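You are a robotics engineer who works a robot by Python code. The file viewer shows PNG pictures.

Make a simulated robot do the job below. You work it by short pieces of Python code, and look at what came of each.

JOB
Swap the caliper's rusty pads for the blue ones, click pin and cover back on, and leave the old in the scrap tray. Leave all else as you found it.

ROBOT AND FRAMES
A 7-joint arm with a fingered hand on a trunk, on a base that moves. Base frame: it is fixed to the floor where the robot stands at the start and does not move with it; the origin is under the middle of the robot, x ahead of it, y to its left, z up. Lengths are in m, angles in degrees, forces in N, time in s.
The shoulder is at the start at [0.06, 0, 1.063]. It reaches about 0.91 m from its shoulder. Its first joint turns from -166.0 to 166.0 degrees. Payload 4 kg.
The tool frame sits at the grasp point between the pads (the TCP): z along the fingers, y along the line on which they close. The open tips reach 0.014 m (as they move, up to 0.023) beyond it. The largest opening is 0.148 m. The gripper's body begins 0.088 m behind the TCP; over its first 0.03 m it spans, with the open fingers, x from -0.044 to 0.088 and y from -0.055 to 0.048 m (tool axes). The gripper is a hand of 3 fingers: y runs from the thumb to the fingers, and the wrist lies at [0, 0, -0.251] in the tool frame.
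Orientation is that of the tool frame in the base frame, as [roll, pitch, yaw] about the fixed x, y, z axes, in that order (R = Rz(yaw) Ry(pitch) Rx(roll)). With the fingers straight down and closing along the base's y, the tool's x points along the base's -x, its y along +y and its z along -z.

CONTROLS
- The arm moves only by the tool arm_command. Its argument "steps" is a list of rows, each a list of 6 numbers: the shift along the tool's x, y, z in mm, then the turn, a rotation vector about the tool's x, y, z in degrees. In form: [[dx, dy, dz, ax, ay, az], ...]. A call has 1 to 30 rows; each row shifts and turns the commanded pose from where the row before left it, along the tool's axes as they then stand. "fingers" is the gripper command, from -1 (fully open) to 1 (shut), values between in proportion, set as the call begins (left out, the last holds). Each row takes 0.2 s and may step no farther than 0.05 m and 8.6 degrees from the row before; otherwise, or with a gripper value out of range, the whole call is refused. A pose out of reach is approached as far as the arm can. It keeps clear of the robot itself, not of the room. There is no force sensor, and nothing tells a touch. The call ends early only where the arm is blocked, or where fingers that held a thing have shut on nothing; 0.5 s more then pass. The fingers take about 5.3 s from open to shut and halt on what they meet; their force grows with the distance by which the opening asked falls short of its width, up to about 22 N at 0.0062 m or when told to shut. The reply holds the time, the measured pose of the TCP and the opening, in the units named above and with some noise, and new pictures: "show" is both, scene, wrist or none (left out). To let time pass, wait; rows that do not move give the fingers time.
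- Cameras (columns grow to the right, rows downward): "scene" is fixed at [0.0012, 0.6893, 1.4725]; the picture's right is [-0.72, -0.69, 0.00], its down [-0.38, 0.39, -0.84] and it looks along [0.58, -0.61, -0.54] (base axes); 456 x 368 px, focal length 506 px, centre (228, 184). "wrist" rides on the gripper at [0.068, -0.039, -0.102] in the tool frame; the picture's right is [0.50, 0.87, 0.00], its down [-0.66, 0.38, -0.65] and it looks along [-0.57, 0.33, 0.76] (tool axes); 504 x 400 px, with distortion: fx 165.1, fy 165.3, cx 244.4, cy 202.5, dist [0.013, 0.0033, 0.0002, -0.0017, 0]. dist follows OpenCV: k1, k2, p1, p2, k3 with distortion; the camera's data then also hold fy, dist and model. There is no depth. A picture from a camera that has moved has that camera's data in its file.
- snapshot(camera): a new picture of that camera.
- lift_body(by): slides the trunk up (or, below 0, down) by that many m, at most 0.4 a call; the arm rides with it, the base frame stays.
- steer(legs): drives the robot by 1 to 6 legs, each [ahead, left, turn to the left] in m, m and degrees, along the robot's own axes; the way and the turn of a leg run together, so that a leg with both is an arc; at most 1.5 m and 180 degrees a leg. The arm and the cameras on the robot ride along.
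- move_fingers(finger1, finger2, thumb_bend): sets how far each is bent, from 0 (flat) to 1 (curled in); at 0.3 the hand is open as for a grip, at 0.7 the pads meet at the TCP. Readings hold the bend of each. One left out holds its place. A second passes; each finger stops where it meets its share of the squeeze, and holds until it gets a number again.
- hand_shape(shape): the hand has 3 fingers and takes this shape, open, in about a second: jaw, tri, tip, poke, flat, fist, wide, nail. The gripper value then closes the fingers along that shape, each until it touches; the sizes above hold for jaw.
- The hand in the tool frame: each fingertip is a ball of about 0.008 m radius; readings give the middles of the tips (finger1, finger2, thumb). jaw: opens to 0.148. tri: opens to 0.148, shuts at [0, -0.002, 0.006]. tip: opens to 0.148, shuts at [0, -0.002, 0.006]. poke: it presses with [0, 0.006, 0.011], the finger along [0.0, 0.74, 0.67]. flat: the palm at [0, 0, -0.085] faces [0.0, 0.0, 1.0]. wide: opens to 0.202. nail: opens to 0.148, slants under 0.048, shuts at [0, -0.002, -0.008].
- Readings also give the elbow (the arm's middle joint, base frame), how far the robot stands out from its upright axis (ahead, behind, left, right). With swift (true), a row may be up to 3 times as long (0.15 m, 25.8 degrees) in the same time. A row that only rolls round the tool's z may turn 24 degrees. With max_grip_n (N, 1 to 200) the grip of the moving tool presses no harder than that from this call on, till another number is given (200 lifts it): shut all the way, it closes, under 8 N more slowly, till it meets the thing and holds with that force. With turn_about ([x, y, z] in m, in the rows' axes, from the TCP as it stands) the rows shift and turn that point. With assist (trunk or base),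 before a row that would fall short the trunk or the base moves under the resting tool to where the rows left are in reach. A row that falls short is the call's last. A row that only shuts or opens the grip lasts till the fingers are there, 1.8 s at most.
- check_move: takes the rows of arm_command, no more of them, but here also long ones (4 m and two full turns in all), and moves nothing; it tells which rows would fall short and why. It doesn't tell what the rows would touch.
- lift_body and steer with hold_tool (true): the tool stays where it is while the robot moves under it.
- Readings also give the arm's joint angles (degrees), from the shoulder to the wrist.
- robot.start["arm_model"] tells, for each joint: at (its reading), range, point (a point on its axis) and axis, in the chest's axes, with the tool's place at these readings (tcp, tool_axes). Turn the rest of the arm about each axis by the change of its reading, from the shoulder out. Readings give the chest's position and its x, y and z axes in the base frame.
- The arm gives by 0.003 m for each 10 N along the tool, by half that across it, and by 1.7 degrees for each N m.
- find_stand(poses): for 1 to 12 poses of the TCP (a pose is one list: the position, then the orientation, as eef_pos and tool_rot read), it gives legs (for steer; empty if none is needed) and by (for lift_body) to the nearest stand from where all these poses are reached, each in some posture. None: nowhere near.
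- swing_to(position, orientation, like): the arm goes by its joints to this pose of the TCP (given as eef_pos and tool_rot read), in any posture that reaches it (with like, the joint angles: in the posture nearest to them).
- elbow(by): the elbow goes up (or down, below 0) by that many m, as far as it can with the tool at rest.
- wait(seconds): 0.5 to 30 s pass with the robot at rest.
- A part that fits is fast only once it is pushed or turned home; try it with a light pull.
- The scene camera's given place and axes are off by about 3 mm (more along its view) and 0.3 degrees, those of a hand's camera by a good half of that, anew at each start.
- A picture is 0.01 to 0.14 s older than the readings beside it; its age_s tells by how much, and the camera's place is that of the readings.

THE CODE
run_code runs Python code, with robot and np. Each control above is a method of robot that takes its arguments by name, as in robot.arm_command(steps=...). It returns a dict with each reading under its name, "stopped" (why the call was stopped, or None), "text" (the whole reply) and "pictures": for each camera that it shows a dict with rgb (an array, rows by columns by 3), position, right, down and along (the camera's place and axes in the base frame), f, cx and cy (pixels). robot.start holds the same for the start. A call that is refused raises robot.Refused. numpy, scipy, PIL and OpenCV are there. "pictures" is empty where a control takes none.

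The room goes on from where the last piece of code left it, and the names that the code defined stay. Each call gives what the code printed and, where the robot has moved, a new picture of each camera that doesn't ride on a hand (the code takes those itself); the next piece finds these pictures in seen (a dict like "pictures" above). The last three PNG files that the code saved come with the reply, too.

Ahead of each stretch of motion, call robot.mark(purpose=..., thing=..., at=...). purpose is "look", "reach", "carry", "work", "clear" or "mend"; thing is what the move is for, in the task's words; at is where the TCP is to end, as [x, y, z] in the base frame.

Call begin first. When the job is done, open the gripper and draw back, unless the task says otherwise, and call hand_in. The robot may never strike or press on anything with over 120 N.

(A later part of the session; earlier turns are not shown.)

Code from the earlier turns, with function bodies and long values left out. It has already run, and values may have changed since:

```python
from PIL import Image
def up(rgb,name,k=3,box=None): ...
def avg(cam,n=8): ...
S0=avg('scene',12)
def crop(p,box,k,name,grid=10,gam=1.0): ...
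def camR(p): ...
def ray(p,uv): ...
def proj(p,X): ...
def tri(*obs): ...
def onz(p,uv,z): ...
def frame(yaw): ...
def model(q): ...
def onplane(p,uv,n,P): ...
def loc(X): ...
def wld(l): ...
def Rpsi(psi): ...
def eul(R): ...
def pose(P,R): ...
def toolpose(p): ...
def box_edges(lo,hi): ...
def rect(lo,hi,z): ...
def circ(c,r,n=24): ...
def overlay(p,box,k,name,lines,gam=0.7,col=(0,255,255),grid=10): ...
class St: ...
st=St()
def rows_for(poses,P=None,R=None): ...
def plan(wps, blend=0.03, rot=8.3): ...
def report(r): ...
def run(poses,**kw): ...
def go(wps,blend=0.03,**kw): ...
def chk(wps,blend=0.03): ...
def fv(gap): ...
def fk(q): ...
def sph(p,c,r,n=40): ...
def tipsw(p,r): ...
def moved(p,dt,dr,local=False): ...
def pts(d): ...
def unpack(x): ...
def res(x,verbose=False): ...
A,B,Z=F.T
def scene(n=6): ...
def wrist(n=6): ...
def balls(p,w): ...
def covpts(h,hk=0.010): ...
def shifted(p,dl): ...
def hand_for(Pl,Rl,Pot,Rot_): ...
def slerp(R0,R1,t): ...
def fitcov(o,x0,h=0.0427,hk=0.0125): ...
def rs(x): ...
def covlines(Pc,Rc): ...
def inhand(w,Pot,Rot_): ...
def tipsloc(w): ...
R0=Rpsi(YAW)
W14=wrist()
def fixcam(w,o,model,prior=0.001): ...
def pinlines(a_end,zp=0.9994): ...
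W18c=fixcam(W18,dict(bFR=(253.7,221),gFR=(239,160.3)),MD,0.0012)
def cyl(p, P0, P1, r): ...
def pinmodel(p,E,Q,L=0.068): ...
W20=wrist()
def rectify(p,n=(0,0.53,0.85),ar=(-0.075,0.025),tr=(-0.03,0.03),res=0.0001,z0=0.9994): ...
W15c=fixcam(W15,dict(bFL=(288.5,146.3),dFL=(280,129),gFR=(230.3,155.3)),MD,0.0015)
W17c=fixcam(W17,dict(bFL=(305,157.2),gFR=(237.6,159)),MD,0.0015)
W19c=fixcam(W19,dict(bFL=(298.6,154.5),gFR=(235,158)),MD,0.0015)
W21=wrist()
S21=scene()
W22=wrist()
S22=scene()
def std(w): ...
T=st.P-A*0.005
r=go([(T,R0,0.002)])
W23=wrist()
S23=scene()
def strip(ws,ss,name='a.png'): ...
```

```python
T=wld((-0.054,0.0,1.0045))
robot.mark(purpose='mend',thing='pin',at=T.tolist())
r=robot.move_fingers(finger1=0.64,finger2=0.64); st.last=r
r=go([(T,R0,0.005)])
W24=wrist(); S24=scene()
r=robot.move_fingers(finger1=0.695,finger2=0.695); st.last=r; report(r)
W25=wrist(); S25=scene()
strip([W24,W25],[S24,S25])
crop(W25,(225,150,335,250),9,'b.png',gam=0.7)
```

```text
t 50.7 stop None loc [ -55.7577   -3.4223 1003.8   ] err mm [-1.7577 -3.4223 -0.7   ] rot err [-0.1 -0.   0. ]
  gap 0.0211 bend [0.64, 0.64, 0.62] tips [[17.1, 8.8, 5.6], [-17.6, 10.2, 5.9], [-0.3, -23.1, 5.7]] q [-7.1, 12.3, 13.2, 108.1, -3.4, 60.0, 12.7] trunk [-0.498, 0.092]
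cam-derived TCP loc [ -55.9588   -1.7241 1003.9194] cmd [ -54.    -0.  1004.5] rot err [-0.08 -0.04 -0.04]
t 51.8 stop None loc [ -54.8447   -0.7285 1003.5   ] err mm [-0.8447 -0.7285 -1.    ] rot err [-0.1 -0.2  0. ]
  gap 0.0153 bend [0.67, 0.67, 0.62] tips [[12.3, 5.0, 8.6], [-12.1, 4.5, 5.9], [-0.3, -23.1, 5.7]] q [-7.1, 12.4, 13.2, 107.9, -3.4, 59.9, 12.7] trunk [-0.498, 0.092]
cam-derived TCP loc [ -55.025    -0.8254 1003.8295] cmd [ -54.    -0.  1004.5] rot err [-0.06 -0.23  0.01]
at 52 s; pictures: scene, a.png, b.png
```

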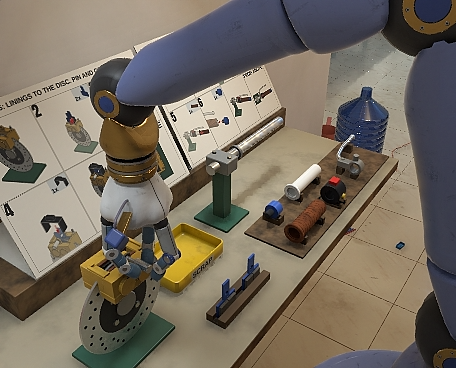

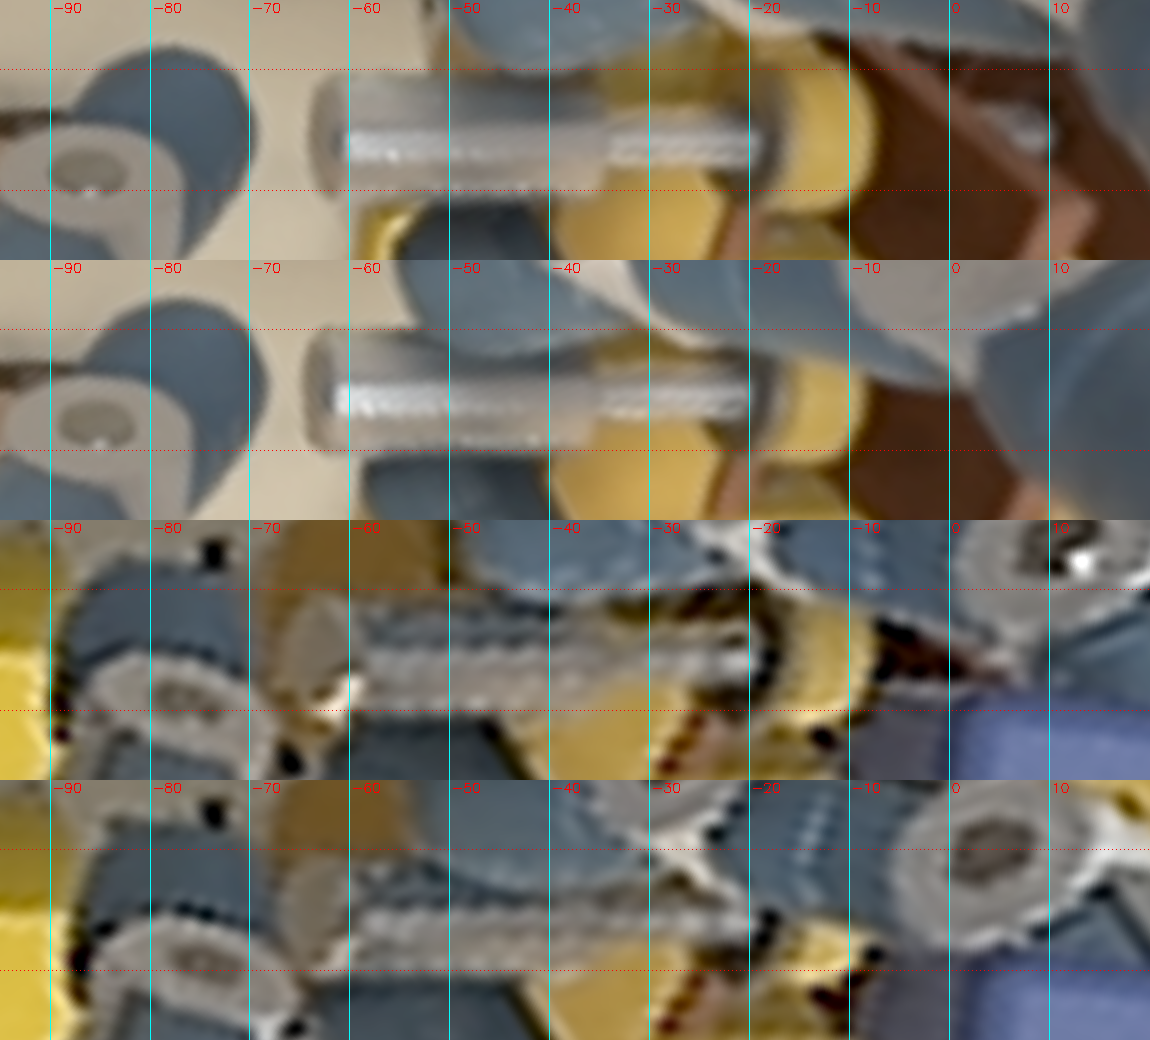

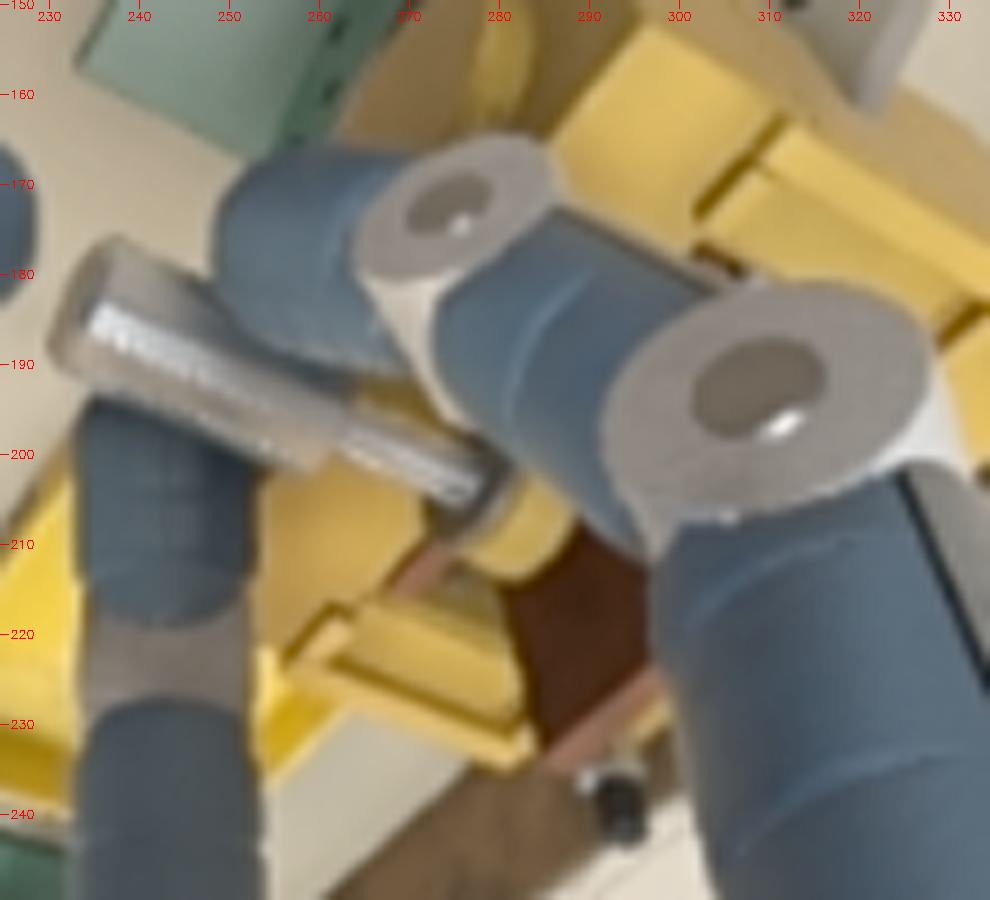

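```python
T=st.P-A*0.010
robot.mark(purpose='work',thing='pin',at=T.tolist())
r=go([(T,R0,0.003)])
W26=wrist(); S26=scene()
strip([W25,W26],[S25,S26])
crop(W26,(225,150,335,250),9,'b.png',gam=0.7)
```

```text
t 53.3 stop None loc [ -66.3167   -1.0163 1005.5   ] err mm [-2.3167 -1.0163  1.    ] rot err [-0.1 -0.1  0. ]
  gap 0.015 bend [0.67, 0.67, 0.62] tips [[11.4, 5.1, 8.1], [-12.1, 4.5, 5.9], [-0.3, -23.1, 5.7]] q [-7.2, 10.6, 13.4, 110.1, -3.0, 59.5, 12.8] trunk [-0.498, 0.092]
cam-derived TCP loc [ -66.0608   -0.0056 1005.0444] cmd [ -64.     0.  1004.5] rot err [-0.04  0.01  0.01]
at 53 s; pictures: scene, a.png, b.png
```

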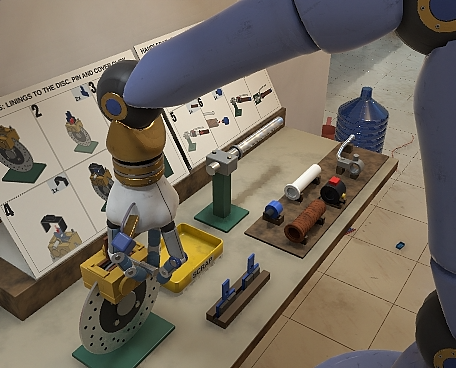

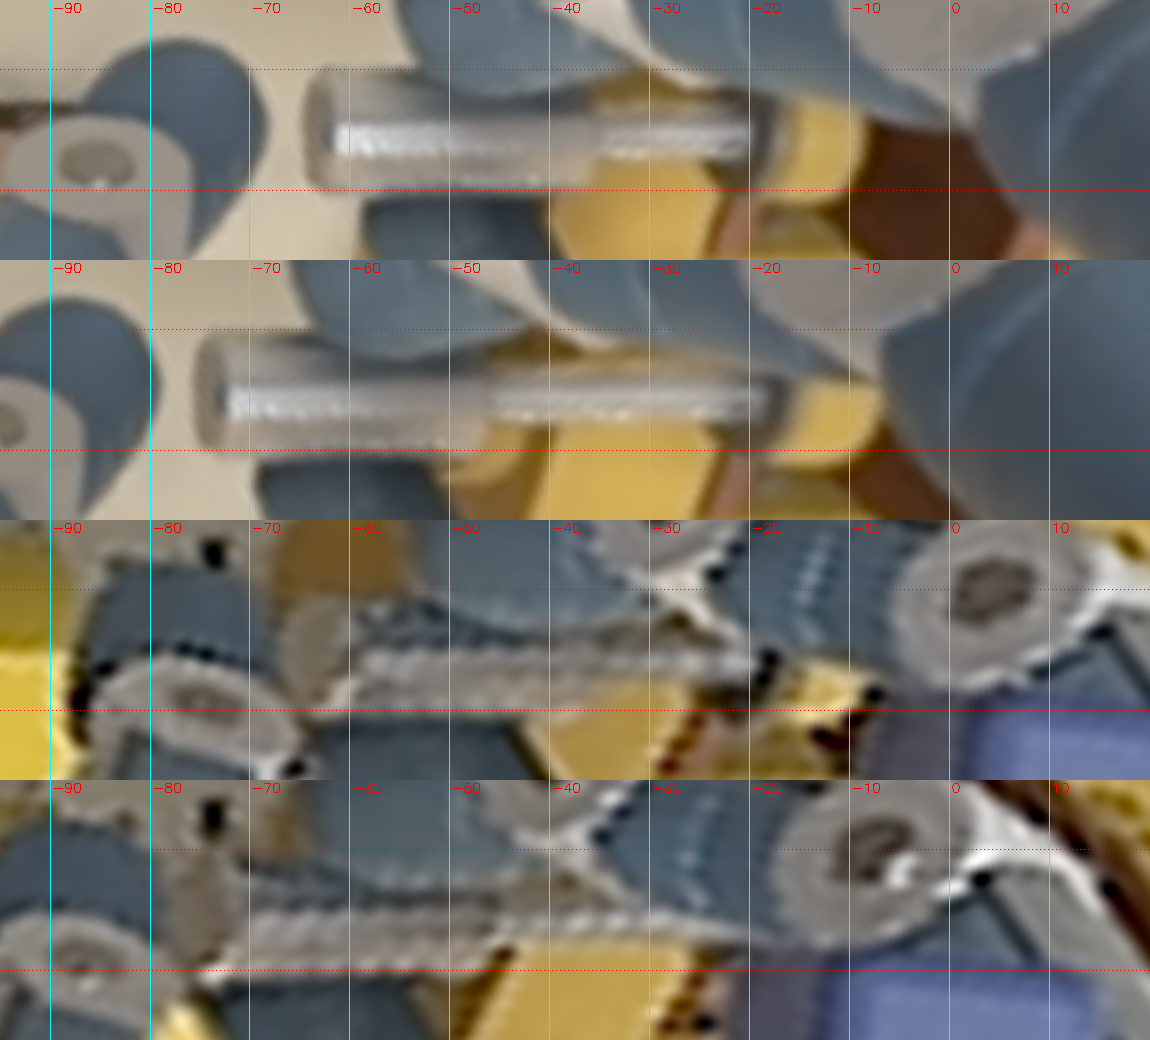

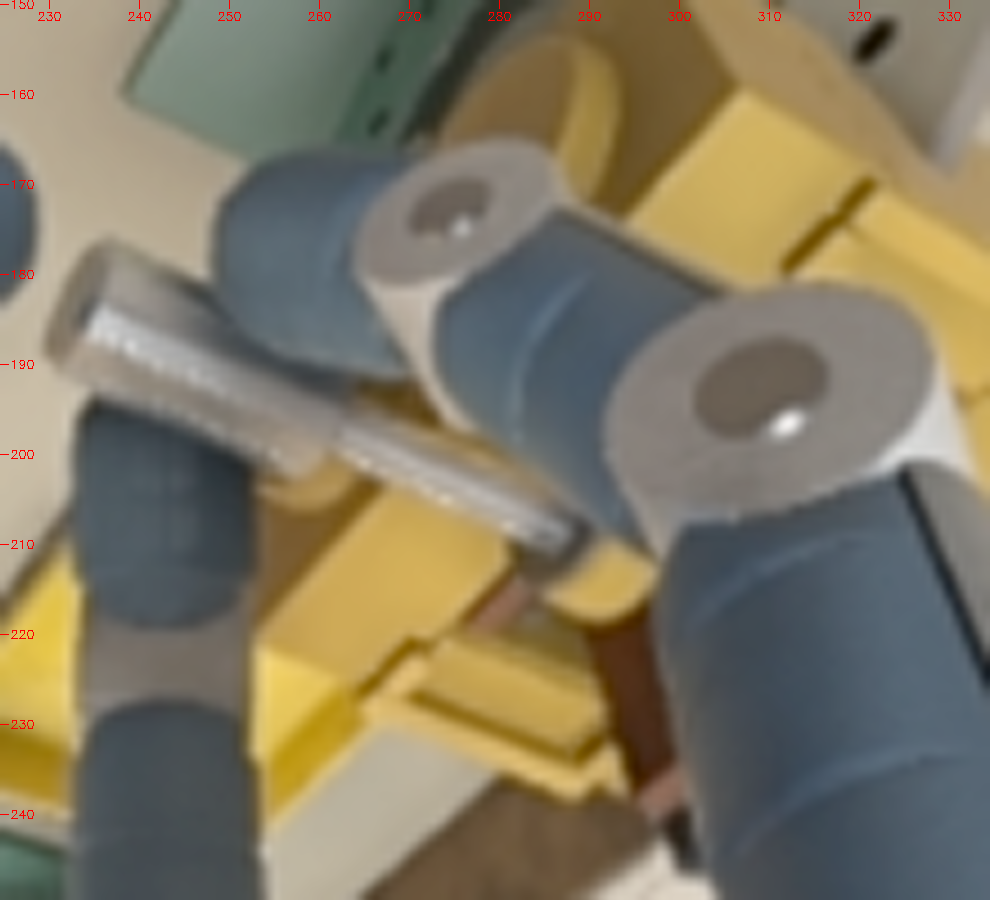

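```python
T=st.P-A*0.008
robot.mark(purpose='work',thing='pin',at=T.tolist())
r=go([(T,R0,0.003)])
W27=wrist(); S27=scene(10)
strip([W26,W27],[S26,S27])
crop(W27,(225,150,335,250),9,'b.png',gam=0.7)
crop(S27,(90,215,185,305),12,'c.png',gam=0.6)
```

```text
t 54.4 stop None loc [ -73.0253    0.0994 1005.8   ] err mm [-1.0253  0.0994  1.3   ] rot err [-0.1 -0.1  0. ]
  gap 0.0145 bend [0.67, 0.67, 0.62] tips [[11.8, 3.8, 7.8], [-11.8, 4.4, 7.1], [-0.3, -23.1, 5.7]] q [-7.1, 9.5, 13.4, 111.4, -2.7, 59.3, 12.8] trunk [-0.498, 0.092]
cam-derived TCP loc [ -73.4605   -1.1614 1004.601 ] cmd [ -72.     0.  1004.5] rot err [-0.05 -0.06 -0.05]
at 54 s; pictures: scene, a.png, b.png, c.png
```

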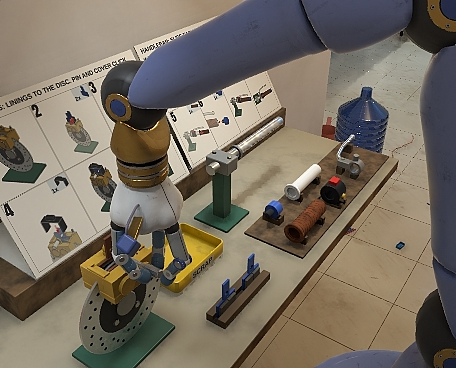

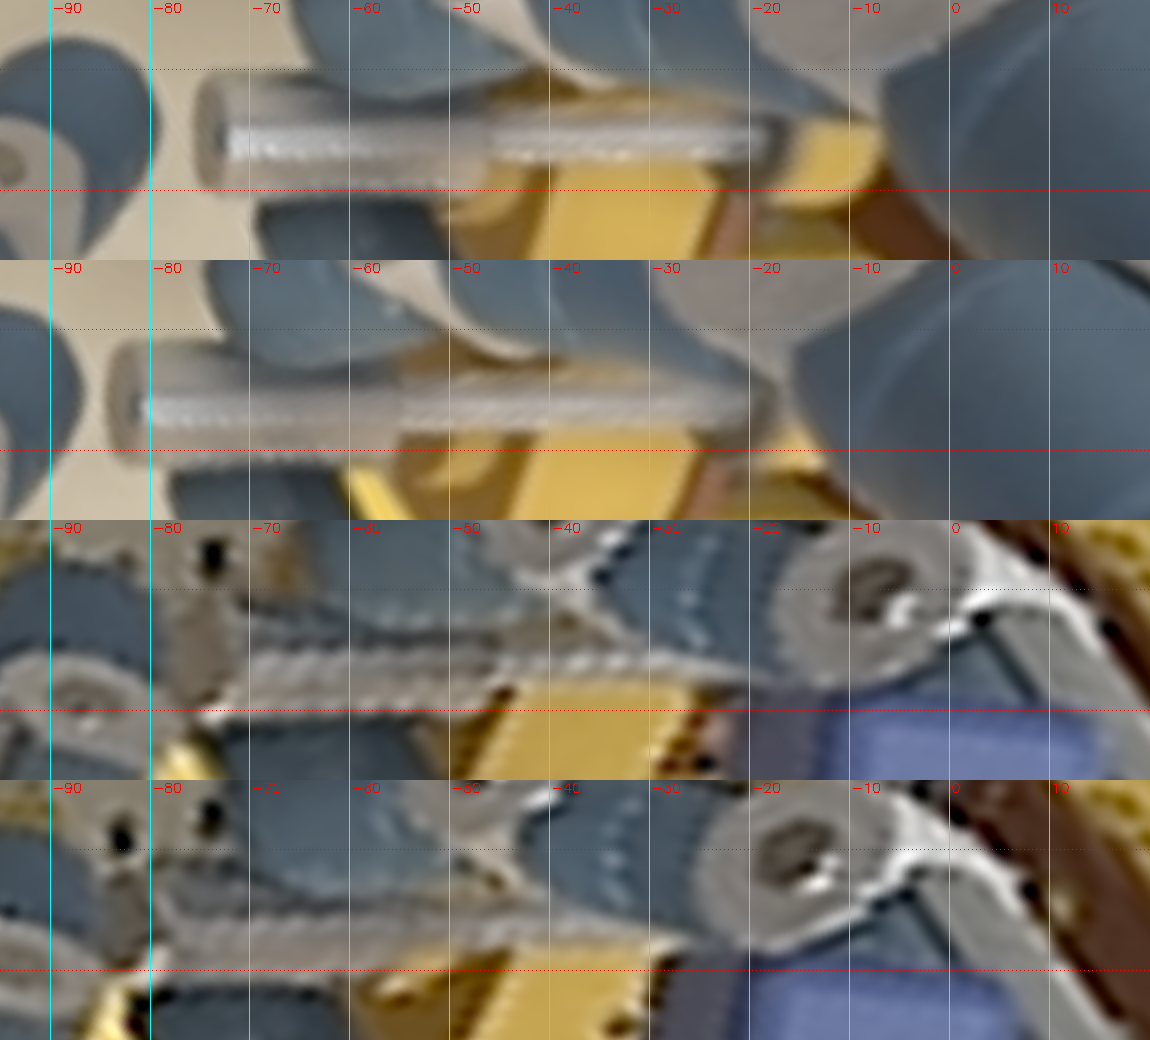

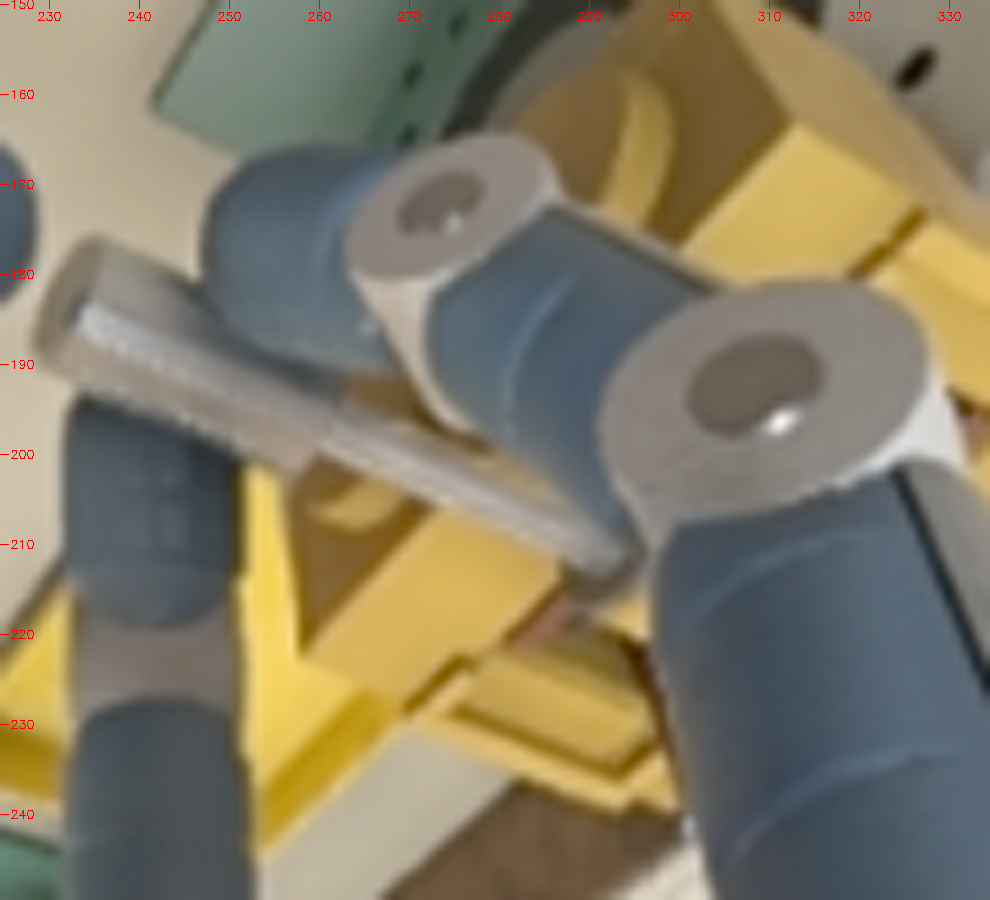

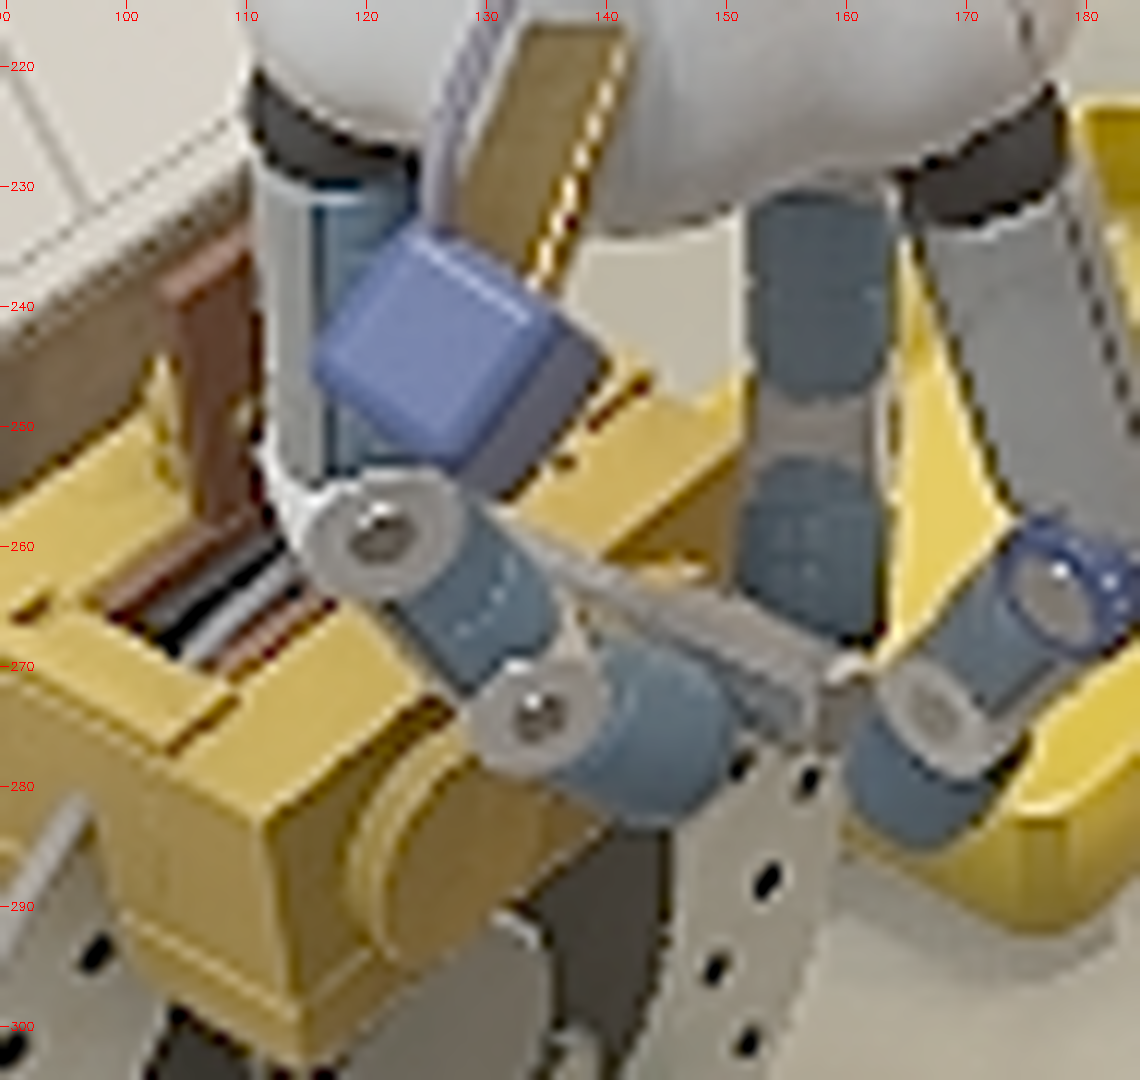

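```python
T=st.P-Z*0.005-A*0.0015
robot.mark(purpose='work',thing='pin',at=T.tolist())
r=robot.move_fingers(finger1=0.675,finger2=0.675); st.last=r; report(r)
W28=wrist(); S28=scene()
r=go([(T,R0,0.002)])
W29=wrist(); S29=scene(10)
def strip(ws,ss,name='a.png',tr=(-0.013,0.013)):
    Image.fromarray(np.vstack([rectify(std(w),ar=(-0.095,0.02),tr=tr) for w in ws]+[rectify(w,n=(0,0.61,0.79),ar=(-0.095,0.02),tr=tr) for w in ss])).save(name)
strip([W28,W29],[S28,S29])
Image.fromarray(np.vstack([crop(w,(220,160,310,225),8,'b.png',gam=0.7) for w in (W28,W29)])).save('b.png')
```

```text
t 55.6 stop None loc [ -73.1092    0.2132 1005.8   ] err mm [-1.1092  0.2132  1.3   ] rot err [-0.1 -0.1  0. ]
  gap 0.0174 bend [0.67, 0.67, 0.62] tips [[11.7, 6.9, 6.0], [-12.0, 7.4, 5.3], [-0.3, -23.1, 5.7]] q [-7.1, 9.5, 13.4, 111.4, -2.7, 59.3, 12.8] trunk [-0.498, 0.092]
cam-derived TCP loc [ -73.4456   -1.0625 1004.601 ] cmd [ -72.     0.  1004.5] rot err [-0.05 -0.06 -0.05]
t 56.8 stop None loc [-74.4336   0.8181 999.8   ] err mm [-0.9336  0.8181  0.3   ] rot err [-0.1 -0.1  0. ]
  gap 0.0167 bend [0.66, 0.66, 0.62] tips [[12.5, 5.9, 7.8], [-12.9, 7.7, 8.1], [-0.3, -23.1, 5.7]] q [-7.2, 9.7, 13.4, 112.2, -2.8, 58.4, 13.0] trunk [-0.498, 0.092]
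cam-derived TCP loc [ -74.5858   -0.1755 1000.1683] cmd [-73.5   0.  999.5] rot err [-0.03 -0.05 -0.08]
at 57 s; pictures: scene, a.png, b.png
```

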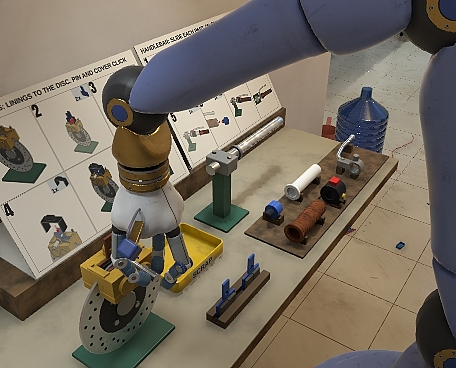

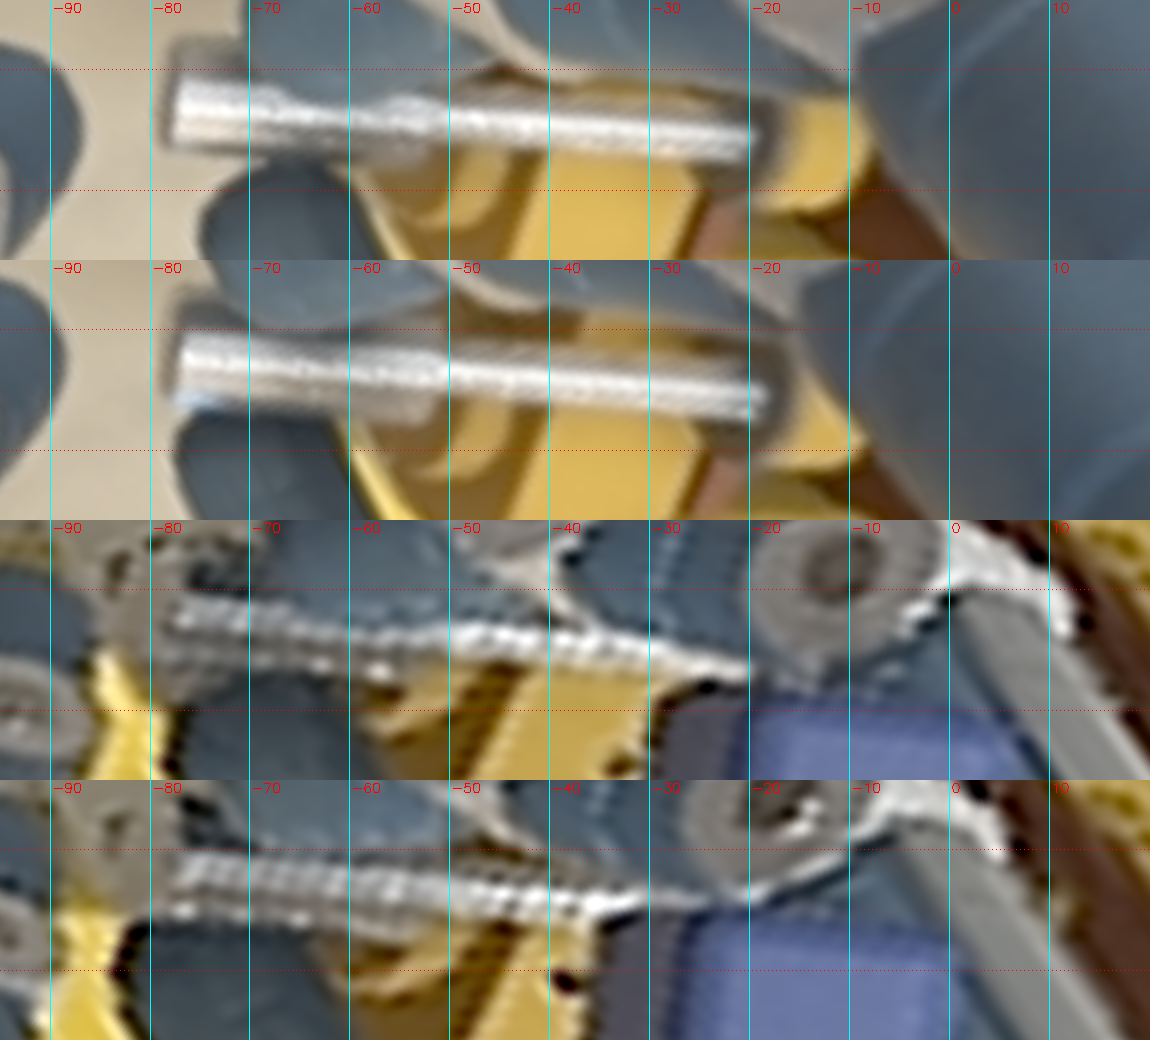

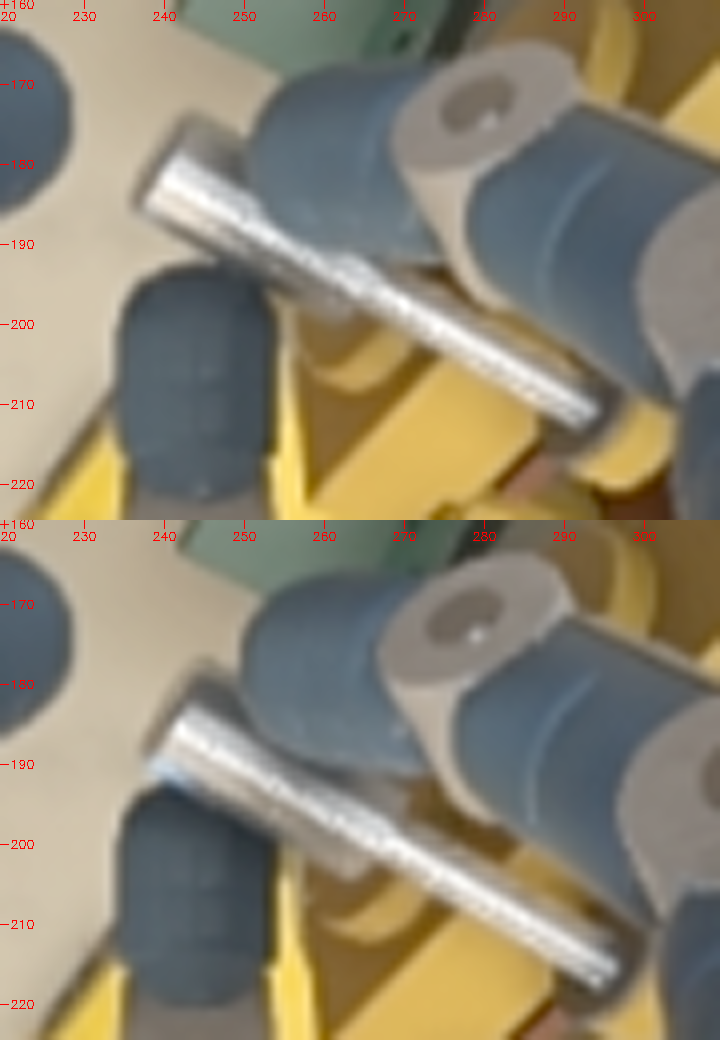

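```python
T=st.P+Z*0.003-A*0.004
robot.mark(purpose='work',thing='pin',at=T.tolist())
P=st.P.copy()
r=run([(P+Z*0.0015,R0),(P+Z*0.003,R0),(P+Z*0.003-A*0.002,R0),(T,R0)])
W30=wrist(); S30=scene(10)
strip([W29,W30],[S29,S30])
Image.fromarray(np.vstack([crop(w,(220,160,310,225),8,'b.png',gam=0.7) for w in (W29,W30)])).save('b.png')
```

```text
t 57.9 stop None loc [ -78.3346    1.1047 1002.2   ] err mm [-0.8346  1.1047 -0.3   ] rot err [-0.1 -0.1  0. ]
  gap 0.0173 bend [0.66, 0.66, 0.62] tips [[12.6, 7.4, 7.0], [-11.9, 8.4, 7.2], [-0.3, -23.1, 5.7]] q [-7.2, 9.0, 13.5, 112.6, -2.6, 58.6, 12.9] trunk [-0.498, 0.092]
cam-derived TCP loc [ -79.071    -0.4875 1001.9676] cmd [ -77.5   -0.  1002.5] rot err [ 0.03 -0.   -0.03]
at 58 s; pictures: scene, a.png, b.png
```

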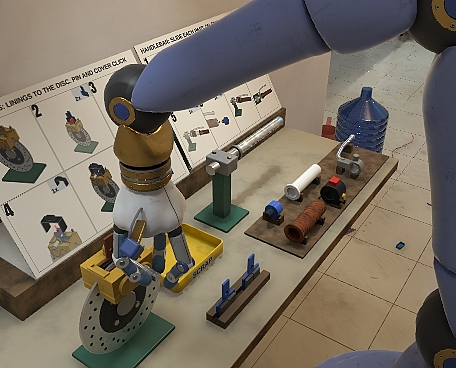

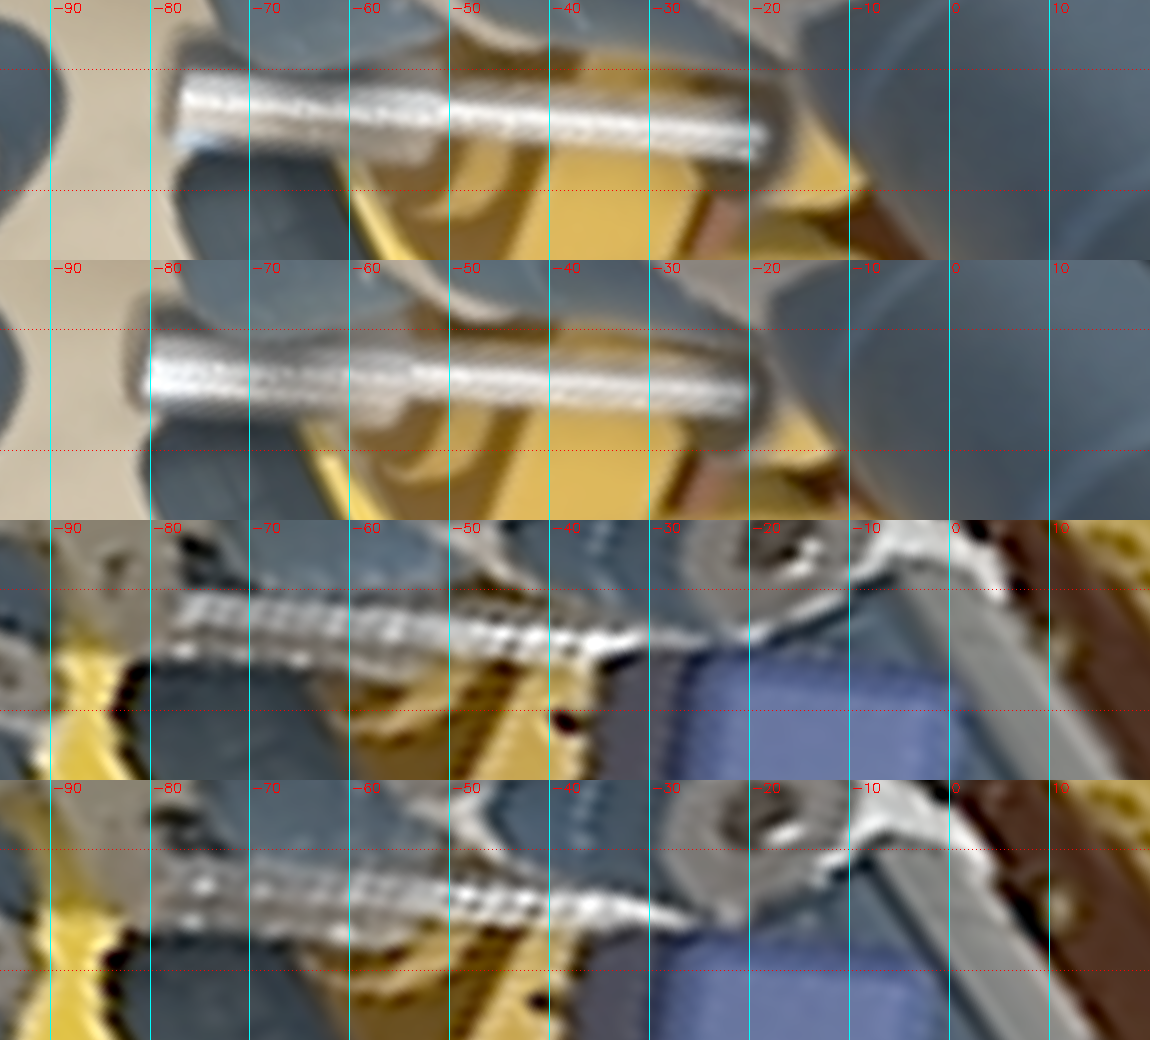

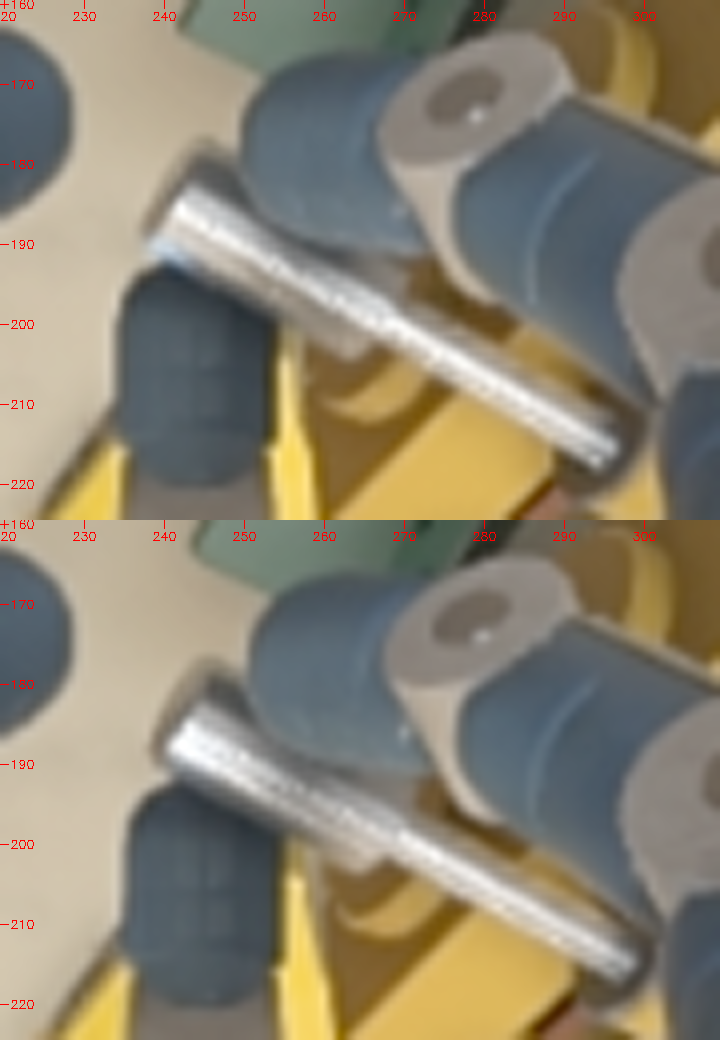

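```python
T=st.P+Z*0.001-A*0.004
robot.mark(purpose='work',thing='pin',at=T.tolist())
r=go([(T,R0,0.0021)])
W31=wrist(10); S31=scene(10)
strip([W30,W31],[S30,S31])
crop(W31,(228,168,312,228),14,'b.png',gam=0.7,grid=5)
```

```text
t 59.1 stop None loc [ -82.1334    0.061  1003.1   ] err mm [-0.6334  0.061  -0.4   ] rot err [-0.1 -0.1  0. ]
  gap 0.0173 bend [0.66, 0.66, 0.62] tips [[12.6, 7.4, 7.0], [-11.9, 8.4, 7.2], [-0.3, -23.1, 5.7]] q [-7.1, 8.2, 13.5, 113.3, -2.4, 58.6, 12.8] trunk [-0.498, 0.092]
cam-derived TCP loc [ -81.4414    0.2575 1004.1297] cmd [ -81.5   -0.  1003.5] rot err [-0.04 -0.12  0.03]
at 59 s; pictures: scene, a.png, b.png
```

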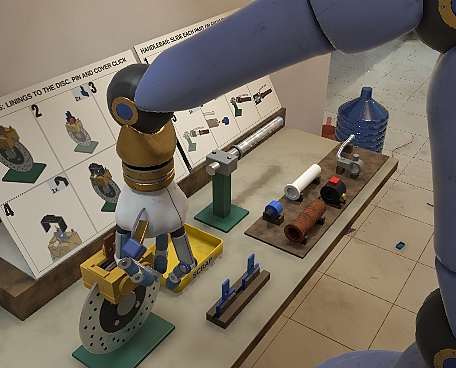

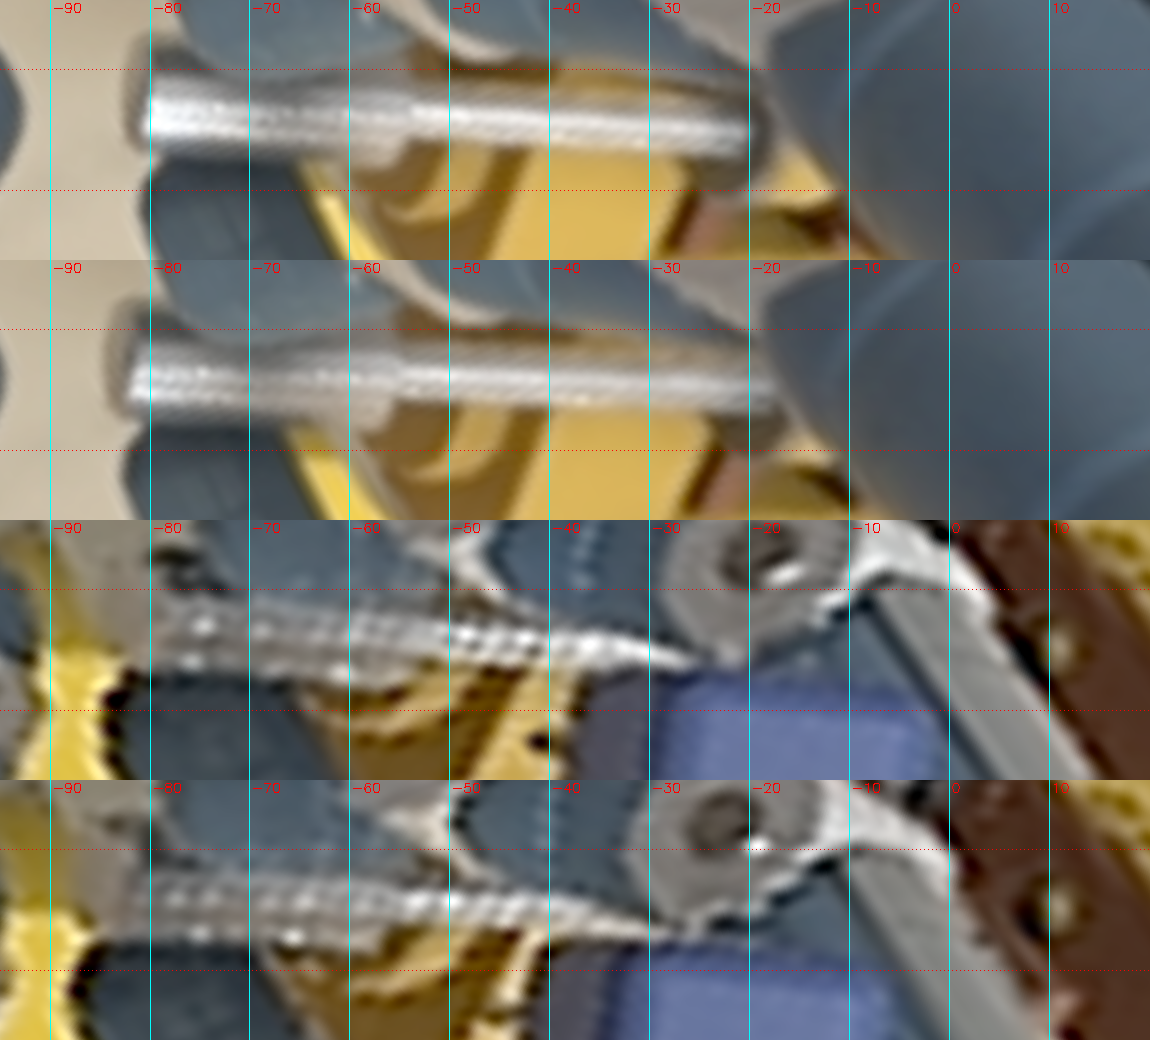

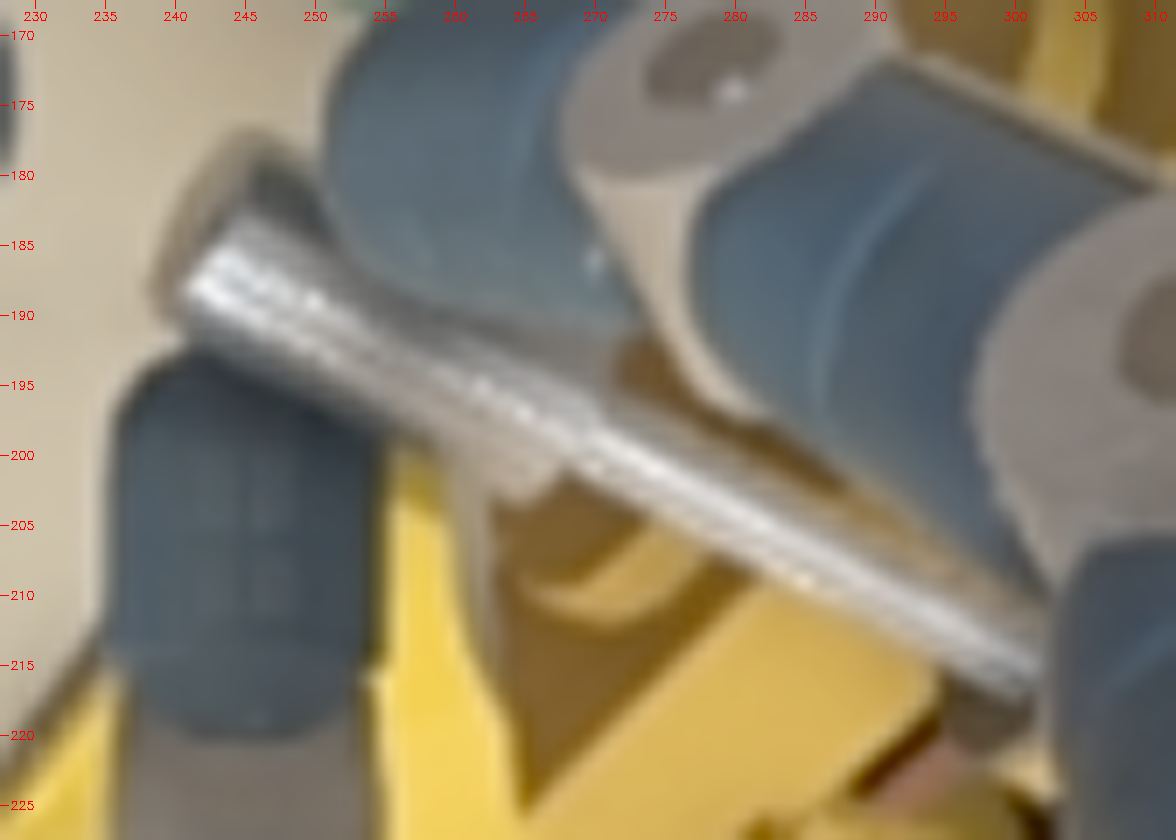

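```python
T=st.P-Z*0.008+A*0.001
robot.mark(purpose='work',thing='pin',at=T.tolist())
r=go([(T,R0,0.0021)])
W32=wrist(8); S32=scene(8)
strip([W31,W32],[S31,S32],tr=(-0.01,0.016))
Image.fromarray(np.vstack([crop(w,(220,160,315,230),8,'b.png',gam=0.7) for w in (W31,W32)])).save('b.png')
```

```text
t 60.3 stop None loc [-81.7471   0.6094 997.8   ] err mm [-1.2471  0.6094  2.3   ] rot err [-0.1 -0.2  0. ]
  gap 0.017 bend [0.66, 0.66, 0.62] tips [[12.6, 7.4, 7.0], [-11.9, 8.4, 7.2], [-0.3, -23.1, 5.7]] q [-7.3, 8.8, 13.5, 114.0, -2.6, 57.4, 13.1] trunk [-0.498, 0.092]
cam-derived TCP loc [-81.5829   0.5657 997.7463] cmd [-80.5  -0.  995.5] rot err [-0.02 -0.17 -0.04]
at 60 s; pictures: scene, a.png, b.png
```

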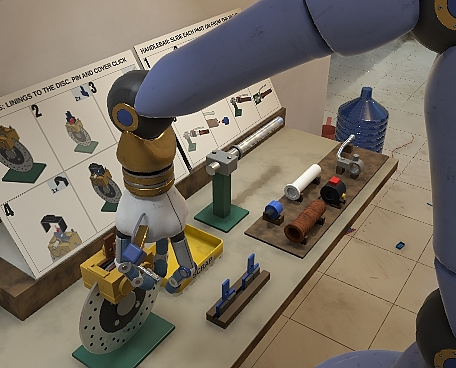

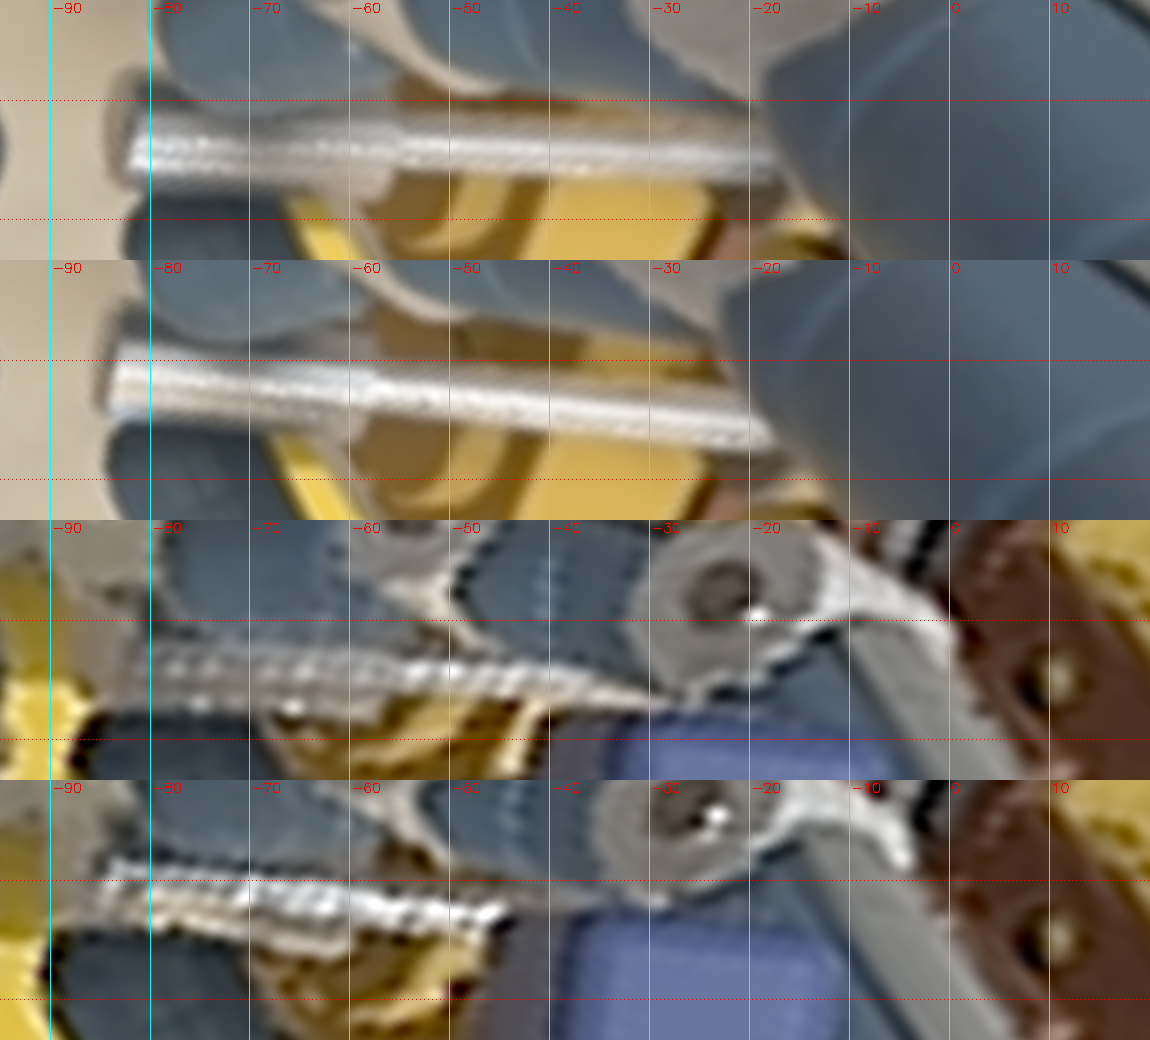

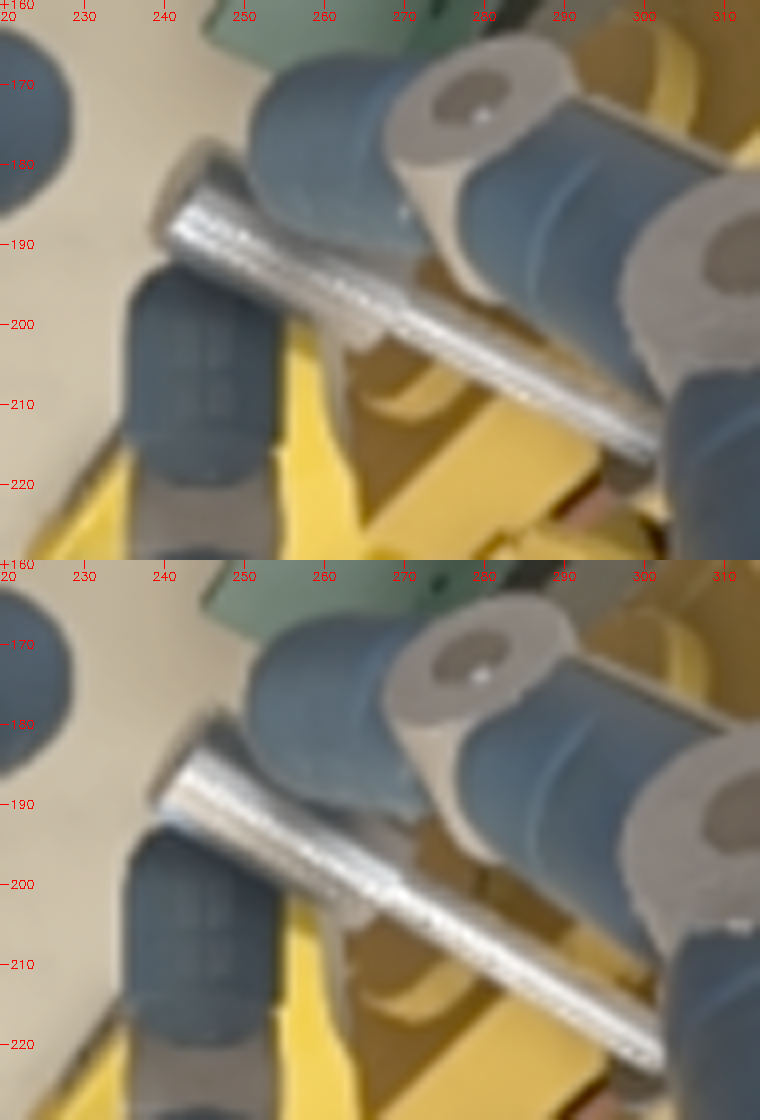

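```python
robot.mark(purpose='clear',thing='pin',at=st.P.tolist())
r=robot.move_fingers(finger1=0.615,finger2=0.615); st.last=r; report(r)
W33=wrist(8); S33=scene(8)
strip([W32,W33],[S32,S33],tr=(-0.01,0.016))
crop(W33,(220,160,335,250),9,'b.png',gam=0.7)
```

```text
t 61.1 stop None loc [-82.1185   0.1598 996.5   ] err mm [-1.6185  0.1598  1.    ] rot err [-0.1 -0.1  0. ]
  gap 0.0266 bend [0.6, 0.61, 0.62] tips [[21.4, 12.7, 6.1], [-20.9, 12.2, 6.6], [-0.3, -23.1, 5.7]] q [-7.3, 8.9, 13.5, 114.1, -2.6, 57.3, 13.1] trunk [-0.498, 0.092]
cam-derived TCP loc [-82.2385   0.3654 996.6992] cmd [-80.5  -0.  995.5] rot err [-0.06 -0.03 -0.02]
at 61 s; pictures: scene, a.png, b.png
```

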